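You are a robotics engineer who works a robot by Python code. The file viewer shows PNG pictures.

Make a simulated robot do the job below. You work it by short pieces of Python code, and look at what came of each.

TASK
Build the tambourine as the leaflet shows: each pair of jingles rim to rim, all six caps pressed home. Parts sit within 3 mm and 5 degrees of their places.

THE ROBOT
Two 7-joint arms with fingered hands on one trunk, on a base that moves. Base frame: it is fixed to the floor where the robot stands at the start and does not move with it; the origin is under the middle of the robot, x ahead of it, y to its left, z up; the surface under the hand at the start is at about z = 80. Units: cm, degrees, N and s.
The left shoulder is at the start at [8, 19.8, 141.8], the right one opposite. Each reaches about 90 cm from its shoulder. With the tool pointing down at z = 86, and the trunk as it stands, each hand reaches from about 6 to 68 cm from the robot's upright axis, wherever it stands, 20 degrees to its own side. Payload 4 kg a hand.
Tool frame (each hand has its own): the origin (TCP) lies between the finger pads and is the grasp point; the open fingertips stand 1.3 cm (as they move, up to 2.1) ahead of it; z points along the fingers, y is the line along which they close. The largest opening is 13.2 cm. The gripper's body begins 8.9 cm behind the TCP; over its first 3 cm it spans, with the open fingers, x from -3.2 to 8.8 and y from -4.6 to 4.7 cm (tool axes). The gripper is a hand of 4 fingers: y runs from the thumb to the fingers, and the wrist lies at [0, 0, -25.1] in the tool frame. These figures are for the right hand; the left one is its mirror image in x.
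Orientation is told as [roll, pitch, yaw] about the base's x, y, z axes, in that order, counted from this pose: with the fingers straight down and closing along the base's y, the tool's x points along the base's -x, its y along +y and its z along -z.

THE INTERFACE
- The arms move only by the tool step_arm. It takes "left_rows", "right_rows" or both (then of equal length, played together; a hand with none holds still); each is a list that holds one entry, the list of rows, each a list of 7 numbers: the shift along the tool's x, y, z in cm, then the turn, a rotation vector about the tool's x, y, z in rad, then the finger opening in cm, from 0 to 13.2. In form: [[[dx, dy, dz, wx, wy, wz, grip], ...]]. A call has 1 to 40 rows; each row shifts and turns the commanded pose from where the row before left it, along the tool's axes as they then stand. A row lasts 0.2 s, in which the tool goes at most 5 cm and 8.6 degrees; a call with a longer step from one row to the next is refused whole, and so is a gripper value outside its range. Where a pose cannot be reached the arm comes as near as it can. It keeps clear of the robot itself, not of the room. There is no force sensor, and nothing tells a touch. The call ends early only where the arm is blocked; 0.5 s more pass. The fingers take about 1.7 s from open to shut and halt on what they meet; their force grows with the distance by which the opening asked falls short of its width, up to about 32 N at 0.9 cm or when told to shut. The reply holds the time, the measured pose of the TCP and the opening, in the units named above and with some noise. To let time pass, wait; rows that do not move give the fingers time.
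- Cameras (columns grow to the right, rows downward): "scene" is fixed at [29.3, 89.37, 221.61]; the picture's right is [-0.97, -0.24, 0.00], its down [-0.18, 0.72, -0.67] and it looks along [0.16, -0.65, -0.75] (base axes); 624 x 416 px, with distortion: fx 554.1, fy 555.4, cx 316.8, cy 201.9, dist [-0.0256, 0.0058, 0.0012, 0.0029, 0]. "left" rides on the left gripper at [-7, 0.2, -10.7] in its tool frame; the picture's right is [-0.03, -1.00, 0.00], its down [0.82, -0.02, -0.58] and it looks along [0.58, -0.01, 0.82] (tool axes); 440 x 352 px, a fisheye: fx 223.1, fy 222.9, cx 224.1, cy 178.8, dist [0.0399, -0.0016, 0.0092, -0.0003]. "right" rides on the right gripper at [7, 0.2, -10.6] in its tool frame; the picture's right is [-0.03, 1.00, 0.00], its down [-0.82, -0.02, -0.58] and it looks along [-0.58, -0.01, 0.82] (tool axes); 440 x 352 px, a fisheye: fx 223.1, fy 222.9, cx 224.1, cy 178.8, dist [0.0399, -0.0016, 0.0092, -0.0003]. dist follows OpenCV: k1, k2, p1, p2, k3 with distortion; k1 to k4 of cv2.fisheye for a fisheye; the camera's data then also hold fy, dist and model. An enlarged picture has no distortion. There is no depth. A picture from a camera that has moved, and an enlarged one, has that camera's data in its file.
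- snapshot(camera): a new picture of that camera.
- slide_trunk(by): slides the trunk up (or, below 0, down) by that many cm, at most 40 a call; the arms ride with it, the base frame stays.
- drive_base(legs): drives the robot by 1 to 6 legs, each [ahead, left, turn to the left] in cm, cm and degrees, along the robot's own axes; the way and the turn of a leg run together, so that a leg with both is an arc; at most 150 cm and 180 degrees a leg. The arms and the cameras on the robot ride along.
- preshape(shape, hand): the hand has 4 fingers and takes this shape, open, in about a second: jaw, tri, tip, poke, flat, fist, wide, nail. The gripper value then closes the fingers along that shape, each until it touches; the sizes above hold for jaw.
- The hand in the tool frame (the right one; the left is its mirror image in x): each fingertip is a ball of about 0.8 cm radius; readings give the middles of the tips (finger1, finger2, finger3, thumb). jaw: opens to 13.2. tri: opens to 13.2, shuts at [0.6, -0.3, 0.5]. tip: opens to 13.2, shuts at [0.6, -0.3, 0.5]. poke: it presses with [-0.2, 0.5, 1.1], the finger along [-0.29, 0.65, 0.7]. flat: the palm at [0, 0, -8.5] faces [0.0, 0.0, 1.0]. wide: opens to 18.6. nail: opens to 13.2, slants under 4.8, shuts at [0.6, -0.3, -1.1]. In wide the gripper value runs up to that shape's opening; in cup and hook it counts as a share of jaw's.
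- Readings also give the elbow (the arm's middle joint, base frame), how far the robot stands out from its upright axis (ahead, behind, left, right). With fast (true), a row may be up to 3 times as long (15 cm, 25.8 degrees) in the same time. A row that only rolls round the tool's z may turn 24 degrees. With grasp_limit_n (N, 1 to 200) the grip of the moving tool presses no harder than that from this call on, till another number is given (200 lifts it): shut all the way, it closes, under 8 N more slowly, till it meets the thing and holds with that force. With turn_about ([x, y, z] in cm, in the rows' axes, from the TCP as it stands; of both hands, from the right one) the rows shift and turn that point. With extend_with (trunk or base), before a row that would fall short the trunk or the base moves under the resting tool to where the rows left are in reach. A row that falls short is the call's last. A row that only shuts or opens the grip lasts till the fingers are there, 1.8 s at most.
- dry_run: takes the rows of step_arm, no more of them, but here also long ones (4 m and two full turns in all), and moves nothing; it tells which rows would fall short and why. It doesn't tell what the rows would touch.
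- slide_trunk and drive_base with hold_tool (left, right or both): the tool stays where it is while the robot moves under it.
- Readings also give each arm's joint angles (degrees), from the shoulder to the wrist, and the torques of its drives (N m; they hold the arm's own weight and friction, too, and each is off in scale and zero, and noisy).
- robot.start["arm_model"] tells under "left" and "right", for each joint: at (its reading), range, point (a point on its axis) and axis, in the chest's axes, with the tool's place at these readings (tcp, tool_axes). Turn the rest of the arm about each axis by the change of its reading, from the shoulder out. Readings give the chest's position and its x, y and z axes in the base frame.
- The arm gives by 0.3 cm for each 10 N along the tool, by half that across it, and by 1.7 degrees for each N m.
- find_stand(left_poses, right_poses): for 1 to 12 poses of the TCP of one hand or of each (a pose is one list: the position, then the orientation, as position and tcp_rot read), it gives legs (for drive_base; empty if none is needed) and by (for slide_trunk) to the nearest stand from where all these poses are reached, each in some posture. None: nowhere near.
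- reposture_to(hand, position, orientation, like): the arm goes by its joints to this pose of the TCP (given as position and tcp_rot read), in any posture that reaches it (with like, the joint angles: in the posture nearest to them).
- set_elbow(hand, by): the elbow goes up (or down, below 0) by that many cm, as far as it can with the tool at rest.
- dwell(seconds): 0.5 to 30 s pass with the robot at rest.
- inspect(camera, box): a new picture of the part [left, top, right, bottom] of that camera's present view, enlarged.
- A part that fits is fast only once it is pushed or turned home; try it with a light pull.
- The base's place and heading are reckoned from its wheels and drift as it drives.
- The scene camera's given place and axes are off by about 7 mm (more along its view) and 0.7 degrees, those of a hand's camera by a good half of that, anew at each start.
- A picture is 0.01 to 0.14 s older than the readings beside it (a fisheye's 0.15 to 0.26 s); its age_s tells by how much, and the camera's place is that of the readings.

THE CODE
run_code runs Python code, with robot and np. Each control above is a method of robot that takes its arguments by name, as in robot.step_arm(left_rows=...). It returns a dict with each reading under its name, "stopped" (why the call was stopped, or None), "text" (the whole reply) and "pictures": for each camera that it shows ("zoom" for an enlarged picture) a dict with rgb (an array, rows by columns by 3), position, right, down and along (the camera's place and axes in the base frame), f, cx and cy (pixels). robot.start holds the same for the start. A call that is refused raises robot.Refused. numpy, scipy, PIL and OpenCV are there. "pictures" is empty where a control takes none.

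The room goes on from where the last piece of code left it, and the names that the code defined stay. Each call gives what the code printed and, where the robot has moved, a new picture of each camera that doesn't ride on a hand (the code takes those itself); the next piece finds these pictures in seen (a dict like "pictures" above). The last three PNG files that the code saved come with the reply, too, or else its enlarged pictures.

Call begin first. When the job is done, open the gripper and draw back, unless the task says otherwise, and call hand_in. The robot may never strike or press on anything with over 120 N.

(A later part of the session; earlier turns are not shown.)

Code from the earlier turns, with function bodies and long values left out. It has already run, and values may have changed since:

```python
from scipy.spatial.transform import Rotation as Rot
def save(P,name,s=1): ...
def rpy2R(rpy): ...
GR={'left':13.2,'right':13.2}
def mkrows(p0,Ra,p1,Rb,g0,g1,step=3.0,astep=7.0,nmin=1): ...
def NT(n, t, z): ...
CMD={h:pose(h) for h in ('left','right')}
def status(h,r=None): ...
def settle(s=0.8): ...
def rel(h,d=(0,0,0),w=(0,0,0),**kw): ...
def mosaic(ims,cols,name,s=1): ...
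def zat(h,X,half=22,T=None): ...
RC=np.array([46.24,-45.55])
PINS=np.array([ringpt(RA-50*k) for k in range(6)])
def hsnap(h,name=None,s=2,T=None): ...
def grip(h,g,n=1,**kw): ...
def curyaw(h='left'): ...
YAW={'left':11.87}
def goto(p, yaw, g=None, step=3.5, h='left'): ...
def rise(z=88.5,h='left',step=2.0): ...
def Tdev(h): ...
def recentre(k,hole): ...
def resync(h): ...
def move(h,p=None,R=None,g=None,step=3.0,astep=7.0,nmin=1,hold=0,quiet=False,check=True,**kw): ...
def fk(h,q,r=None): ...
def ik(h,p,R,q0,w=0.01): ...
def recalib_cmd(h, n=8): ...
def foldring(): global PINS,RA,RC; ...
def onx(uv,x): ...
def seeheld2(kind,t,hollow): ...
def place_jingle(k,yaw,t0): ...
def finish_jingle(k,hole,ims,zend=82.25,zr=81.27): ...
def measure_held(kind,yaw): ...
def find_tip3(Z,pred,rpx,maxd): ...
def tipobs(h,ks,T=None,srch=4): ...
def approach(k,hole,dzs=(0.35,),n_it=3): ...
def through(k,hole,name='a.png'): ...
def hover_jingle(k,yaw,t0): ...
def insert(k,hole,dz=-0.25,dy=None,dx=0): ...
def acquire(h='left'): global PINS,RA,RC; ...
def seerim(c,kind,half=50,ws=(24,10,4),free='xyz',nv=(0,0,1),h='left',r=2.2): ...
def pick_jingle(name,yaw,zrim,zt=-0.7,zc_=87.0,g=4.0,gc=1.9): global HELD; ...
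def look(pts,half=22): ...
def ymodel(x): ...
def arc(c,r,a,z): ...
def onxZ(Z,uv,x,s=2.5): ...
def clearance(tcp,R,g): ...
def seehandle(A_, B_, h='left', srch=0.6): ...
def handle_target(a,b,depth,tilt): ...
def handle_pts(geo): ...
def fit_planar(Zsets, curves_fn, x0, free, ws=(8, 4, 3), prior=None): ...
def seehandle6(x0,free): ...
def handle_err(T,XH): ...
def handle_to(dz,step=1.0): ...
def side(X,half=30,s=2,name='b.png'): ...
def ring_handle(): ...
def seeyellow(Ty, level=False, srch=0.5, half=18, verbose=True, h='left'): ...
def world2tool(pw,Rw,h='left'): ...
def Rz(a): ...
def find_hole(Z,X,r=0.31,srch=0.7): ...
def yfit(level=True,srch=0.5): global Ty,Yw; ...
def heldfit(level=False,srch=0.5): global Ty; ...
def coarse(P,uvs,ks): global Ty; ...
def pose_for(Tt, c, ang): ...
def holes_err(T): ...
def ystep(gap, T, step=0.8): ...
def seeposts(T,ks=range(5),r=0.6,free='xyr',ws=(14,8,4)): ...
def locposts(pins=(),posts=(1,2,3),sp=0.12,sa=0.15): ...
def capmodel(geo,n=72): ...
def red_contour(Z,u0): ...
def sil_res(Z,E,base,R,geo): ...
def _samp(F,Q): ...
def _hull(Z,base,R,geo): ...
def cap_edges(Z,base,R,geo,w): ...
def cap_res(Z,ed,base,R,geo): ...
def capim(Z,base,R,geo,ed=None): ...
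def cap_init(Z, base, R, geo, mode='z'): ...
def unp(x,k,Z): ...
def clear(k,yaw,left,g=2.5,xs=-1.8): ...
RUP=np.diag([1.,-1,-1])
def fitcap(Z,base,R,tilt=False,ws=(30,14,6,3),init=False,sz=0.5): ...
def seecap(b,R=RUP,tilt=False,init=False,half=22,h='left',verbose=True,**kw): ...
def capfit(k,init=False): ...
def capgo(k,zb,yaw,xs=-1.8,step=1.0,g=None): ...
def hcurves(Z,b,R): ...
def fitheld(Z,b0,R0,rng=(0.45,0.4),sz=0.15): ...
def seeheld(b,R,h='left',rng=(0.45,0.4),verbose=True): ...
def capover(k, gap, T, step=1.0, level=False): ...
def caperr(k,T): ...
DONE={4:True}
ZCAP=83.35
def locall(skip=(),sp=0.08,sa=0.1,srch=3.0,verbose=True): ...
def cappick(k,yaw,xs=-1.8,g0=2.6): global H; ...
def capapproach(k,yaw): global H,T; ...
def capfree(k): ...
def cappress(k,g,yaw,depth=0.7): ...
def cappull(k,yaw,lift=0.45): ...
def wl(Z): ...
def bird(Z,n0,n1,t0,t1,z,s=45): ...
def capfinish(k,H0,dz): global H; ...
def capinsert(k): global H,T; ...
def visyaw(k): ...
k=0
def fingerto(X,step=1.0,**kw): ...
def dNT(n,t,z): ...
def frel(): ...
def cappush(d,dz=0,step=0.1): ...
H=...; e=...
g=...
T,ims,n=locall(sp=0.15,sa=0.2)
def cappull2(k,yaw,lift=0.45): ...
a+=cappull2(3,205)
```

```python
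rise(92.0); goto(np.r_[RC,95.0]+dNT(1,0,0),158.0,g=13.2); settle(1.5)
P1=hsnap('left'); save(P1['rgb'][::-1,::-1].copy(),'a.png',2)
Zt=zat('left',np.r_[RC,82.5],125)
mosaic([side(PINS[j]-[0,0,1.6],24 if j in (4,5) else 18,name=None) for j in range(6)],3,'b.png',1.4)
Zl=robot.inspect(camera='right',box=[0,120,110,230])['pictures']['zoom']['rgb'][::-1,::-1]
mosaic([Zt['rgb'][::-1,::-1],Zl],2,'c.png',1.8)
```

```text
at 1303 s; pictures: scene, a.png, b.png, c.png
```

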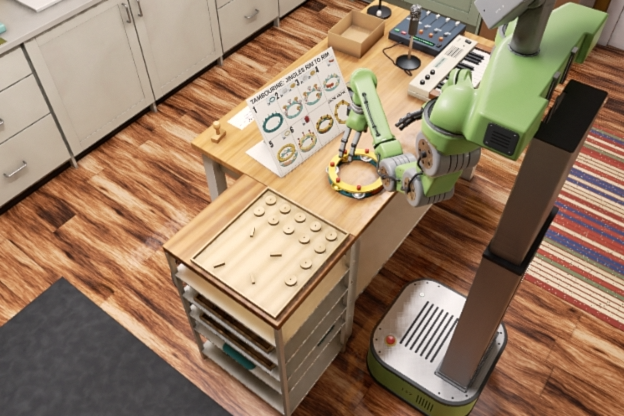

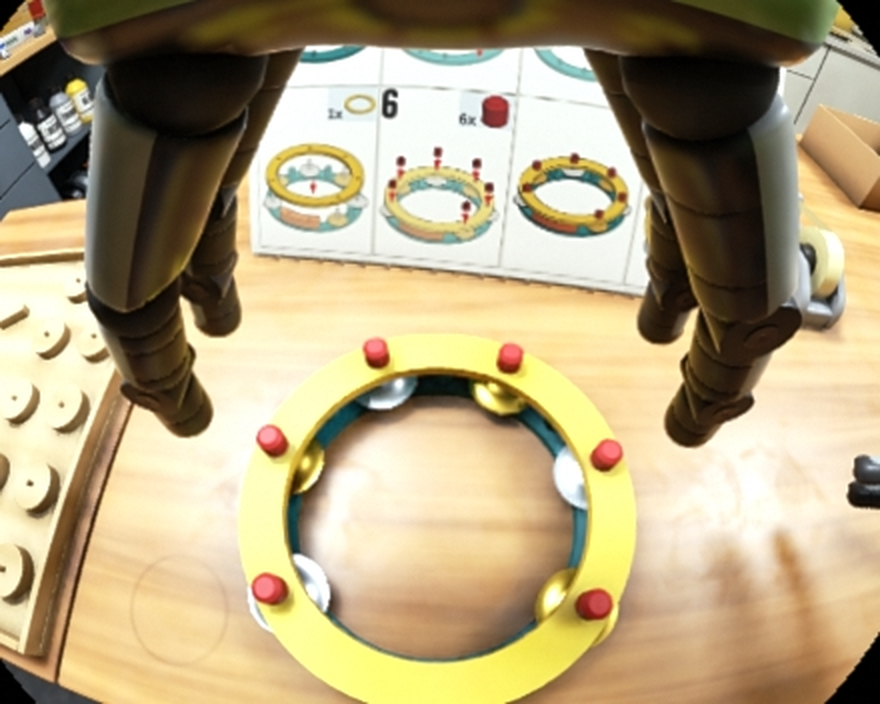

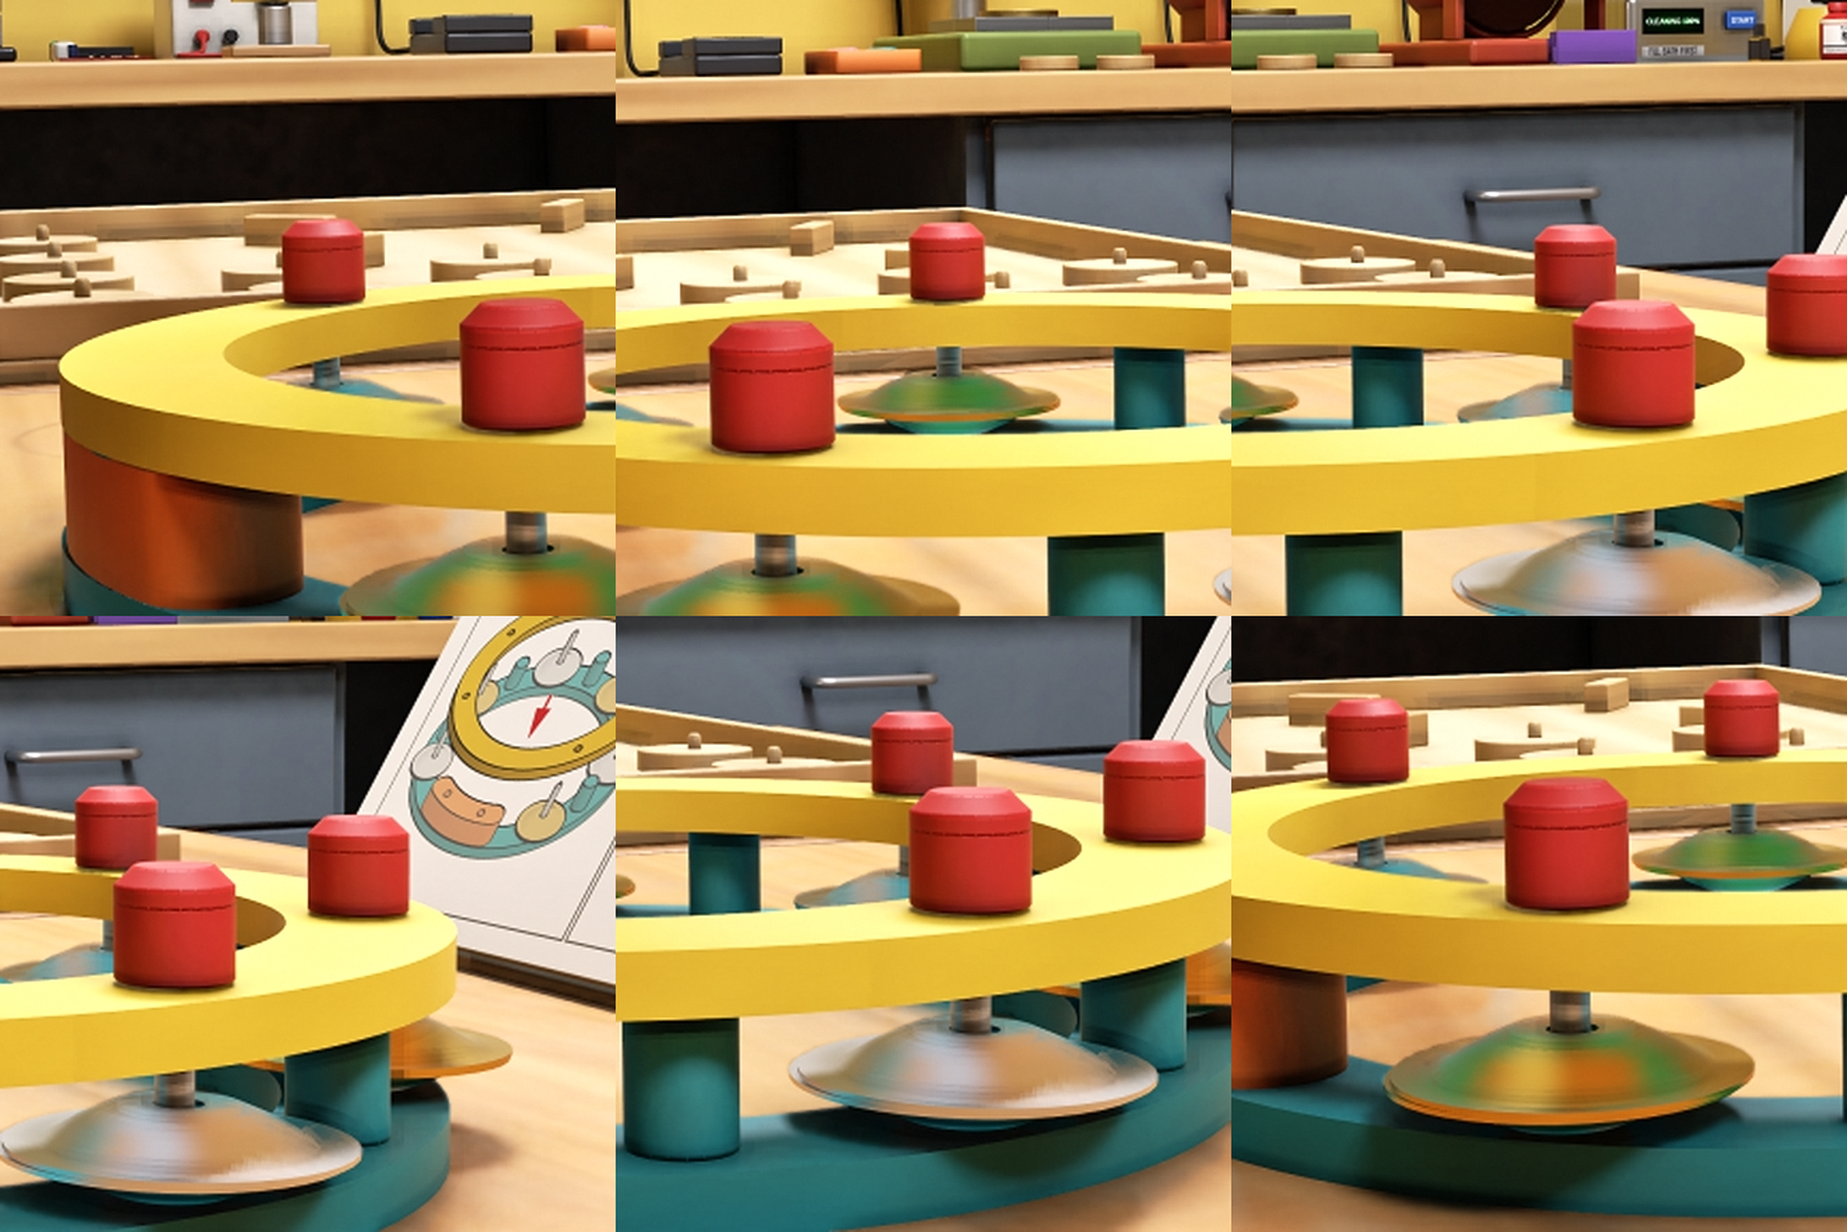

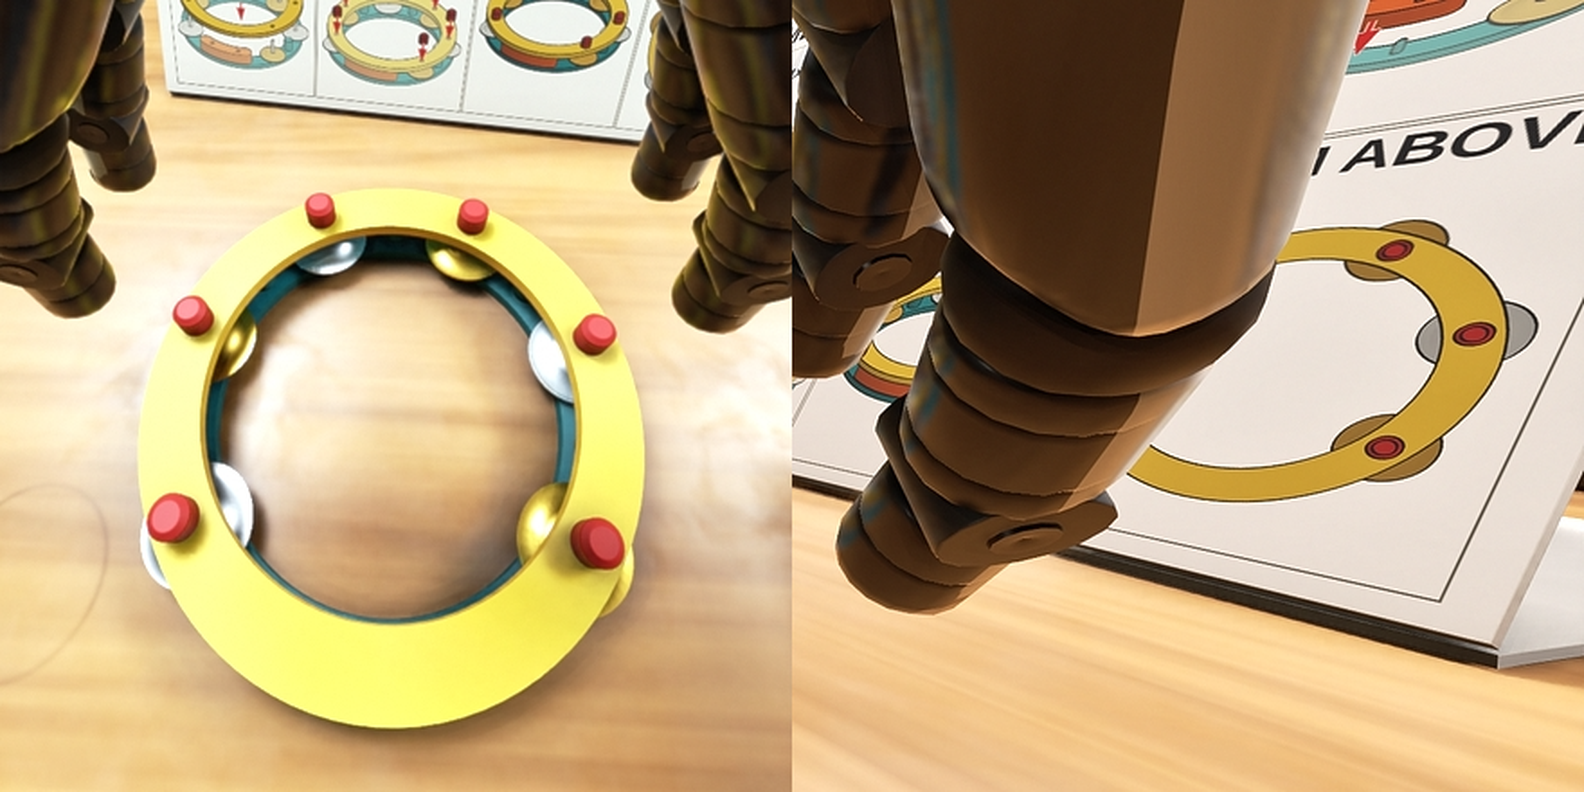

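```python
goto(NT(56,6,101),158.0,g=13.2); status('left')
pr,Rr=CMD['right']; status('right')
for d,ang in (((0,-2,12),15),((0,0,12),25),((0,0,8),15),((0,0,5),0)):
    z=Rr[:,2]; ax=np.cross(z,[0,0,-1.]); ax/=np.linalg.norm(ax)
    Rn=Rot.from_rotvec(ax*np.radians(ang)).as_matrix()@Rr; pn=pr+dNT(*d)
    t=robot.dry_run(right_rows=[mkrows(pr,Rr,pn,Rn,GR['right'],GR['right'],2.0,5,1)])['text']; print(d,ang,t[:120])
    if 'every row is in reach' in t: move('right',pn,Rn,step=2.0,astep=5); break
settle(2.0)
Z=robot.inspect(camera='scene',box=[315,135,405,215])['pictures']['zoom']['rgb']; save(Z,'a.png',1.5)
```

```text
left pos [ 54.05 -15.41 101.27] NT [ 55.887   5.96  101.27 ] rpy [-0.1, 0.2, 158.1] grip 12.98 err [-0.12   0.005  0.27 ] [ 0.018 -0.223  0.1  ] j [6.0, -38.1, 86.5, 68.8, 109.7, 159.7, 13.7] stopped None t 1305.8
right pos [ 30.27 -64.02  86.48] NT [ 52.048 -48.019  86.48 ] rpy [-0.1, -50.3, 50.5] grip 13.07 err [ 0.038 -0.036  0.18 ] [ 0.19  -0.241  0.223] j [51.5, -3.9, 19.4, 75.9, 157.4, 157.4, -90.3] stopped None t 1305.8
(0, -2, 12) 15 every row is in reach
right fingertips at the last pose, as now bent (base frame): [[23.0, -62.0, 96.9], [24.9, -59.7, 9
right pos [ 29.42 -65.74  98.27] NT [ 51.904 -49.932  98.27 ] rpy [-0.1, -35.0, 50.1] grip 13.07 err [-0.063  0.099 -0.03 ] [-0.052 -0.063 -0.157] j [46.9, -33.6, 83.1, 55.1, 139.6, 165.0, -91.1] stopped None t 1307.8
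at 1310 s; pictures: scene, a.png
```

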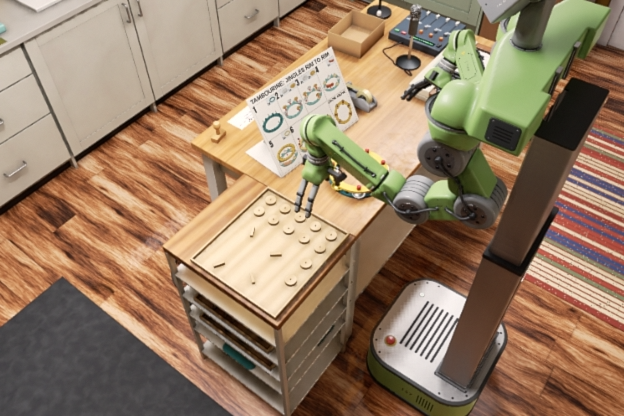

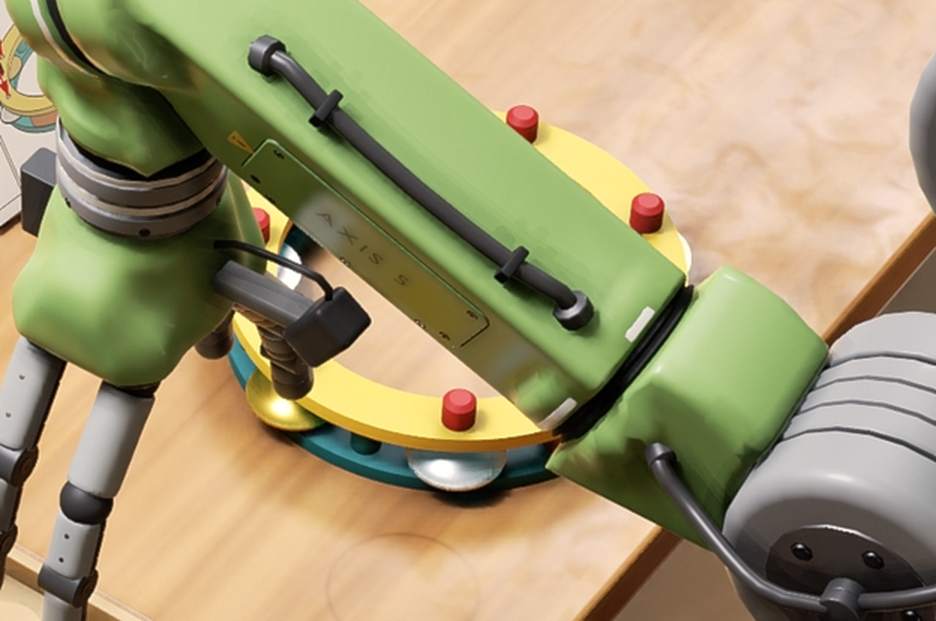

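```python
goto(NT(60,30,100),158.0); settle(1.0); status('left')
Z=robot.inspect(camera='scene',box=[315,135,405,215])['pictures']['zoom']['rgb']; save(Z,'a.png',1.5)
```

```text
left pos [ 66.85   5.25 100.17] NT [ 60.016  29.91  100.17 ] rpy [0.0, 0.2, 158.2] grip 12.98 err [-0.019 -0.089  0.17 ] [-0.075 -0.186  0.2  ] j [36.3, -1.8, 70.8, 42.2, 123.0, 144.2, -3.3] stopped None t 1313.3
at 1313 s; pictures: scene, a.png
```

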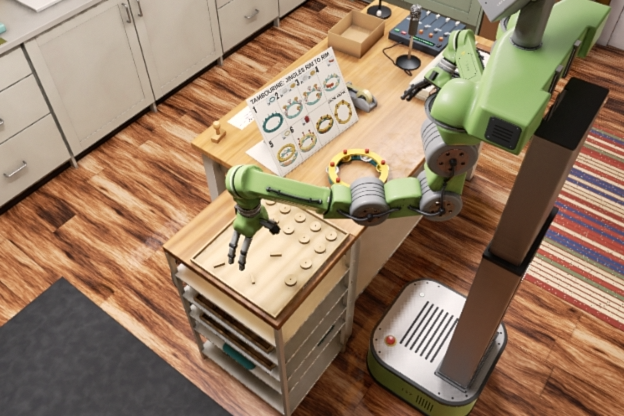

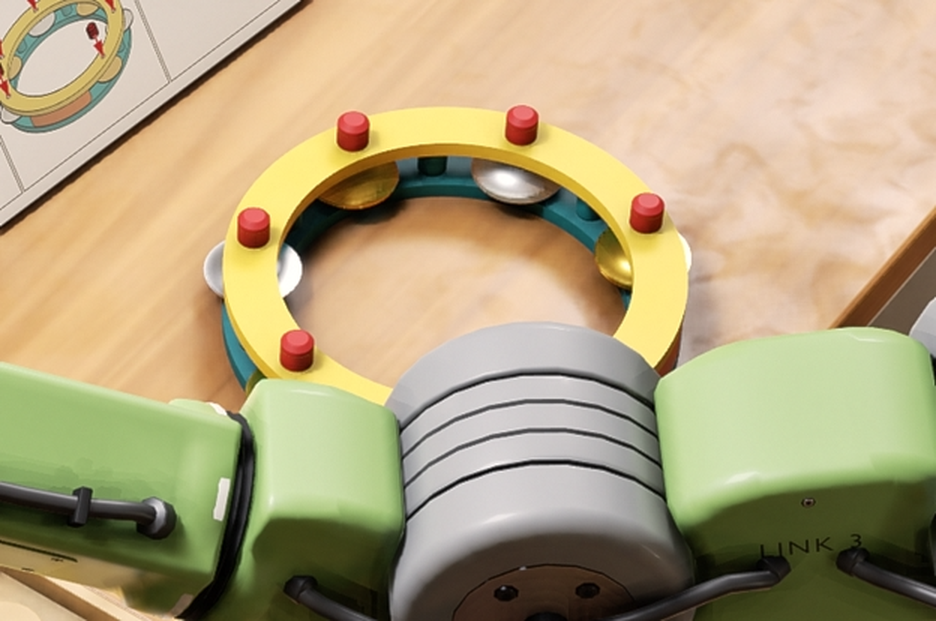

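Request:
hand_in()

```text
Handed in.
```

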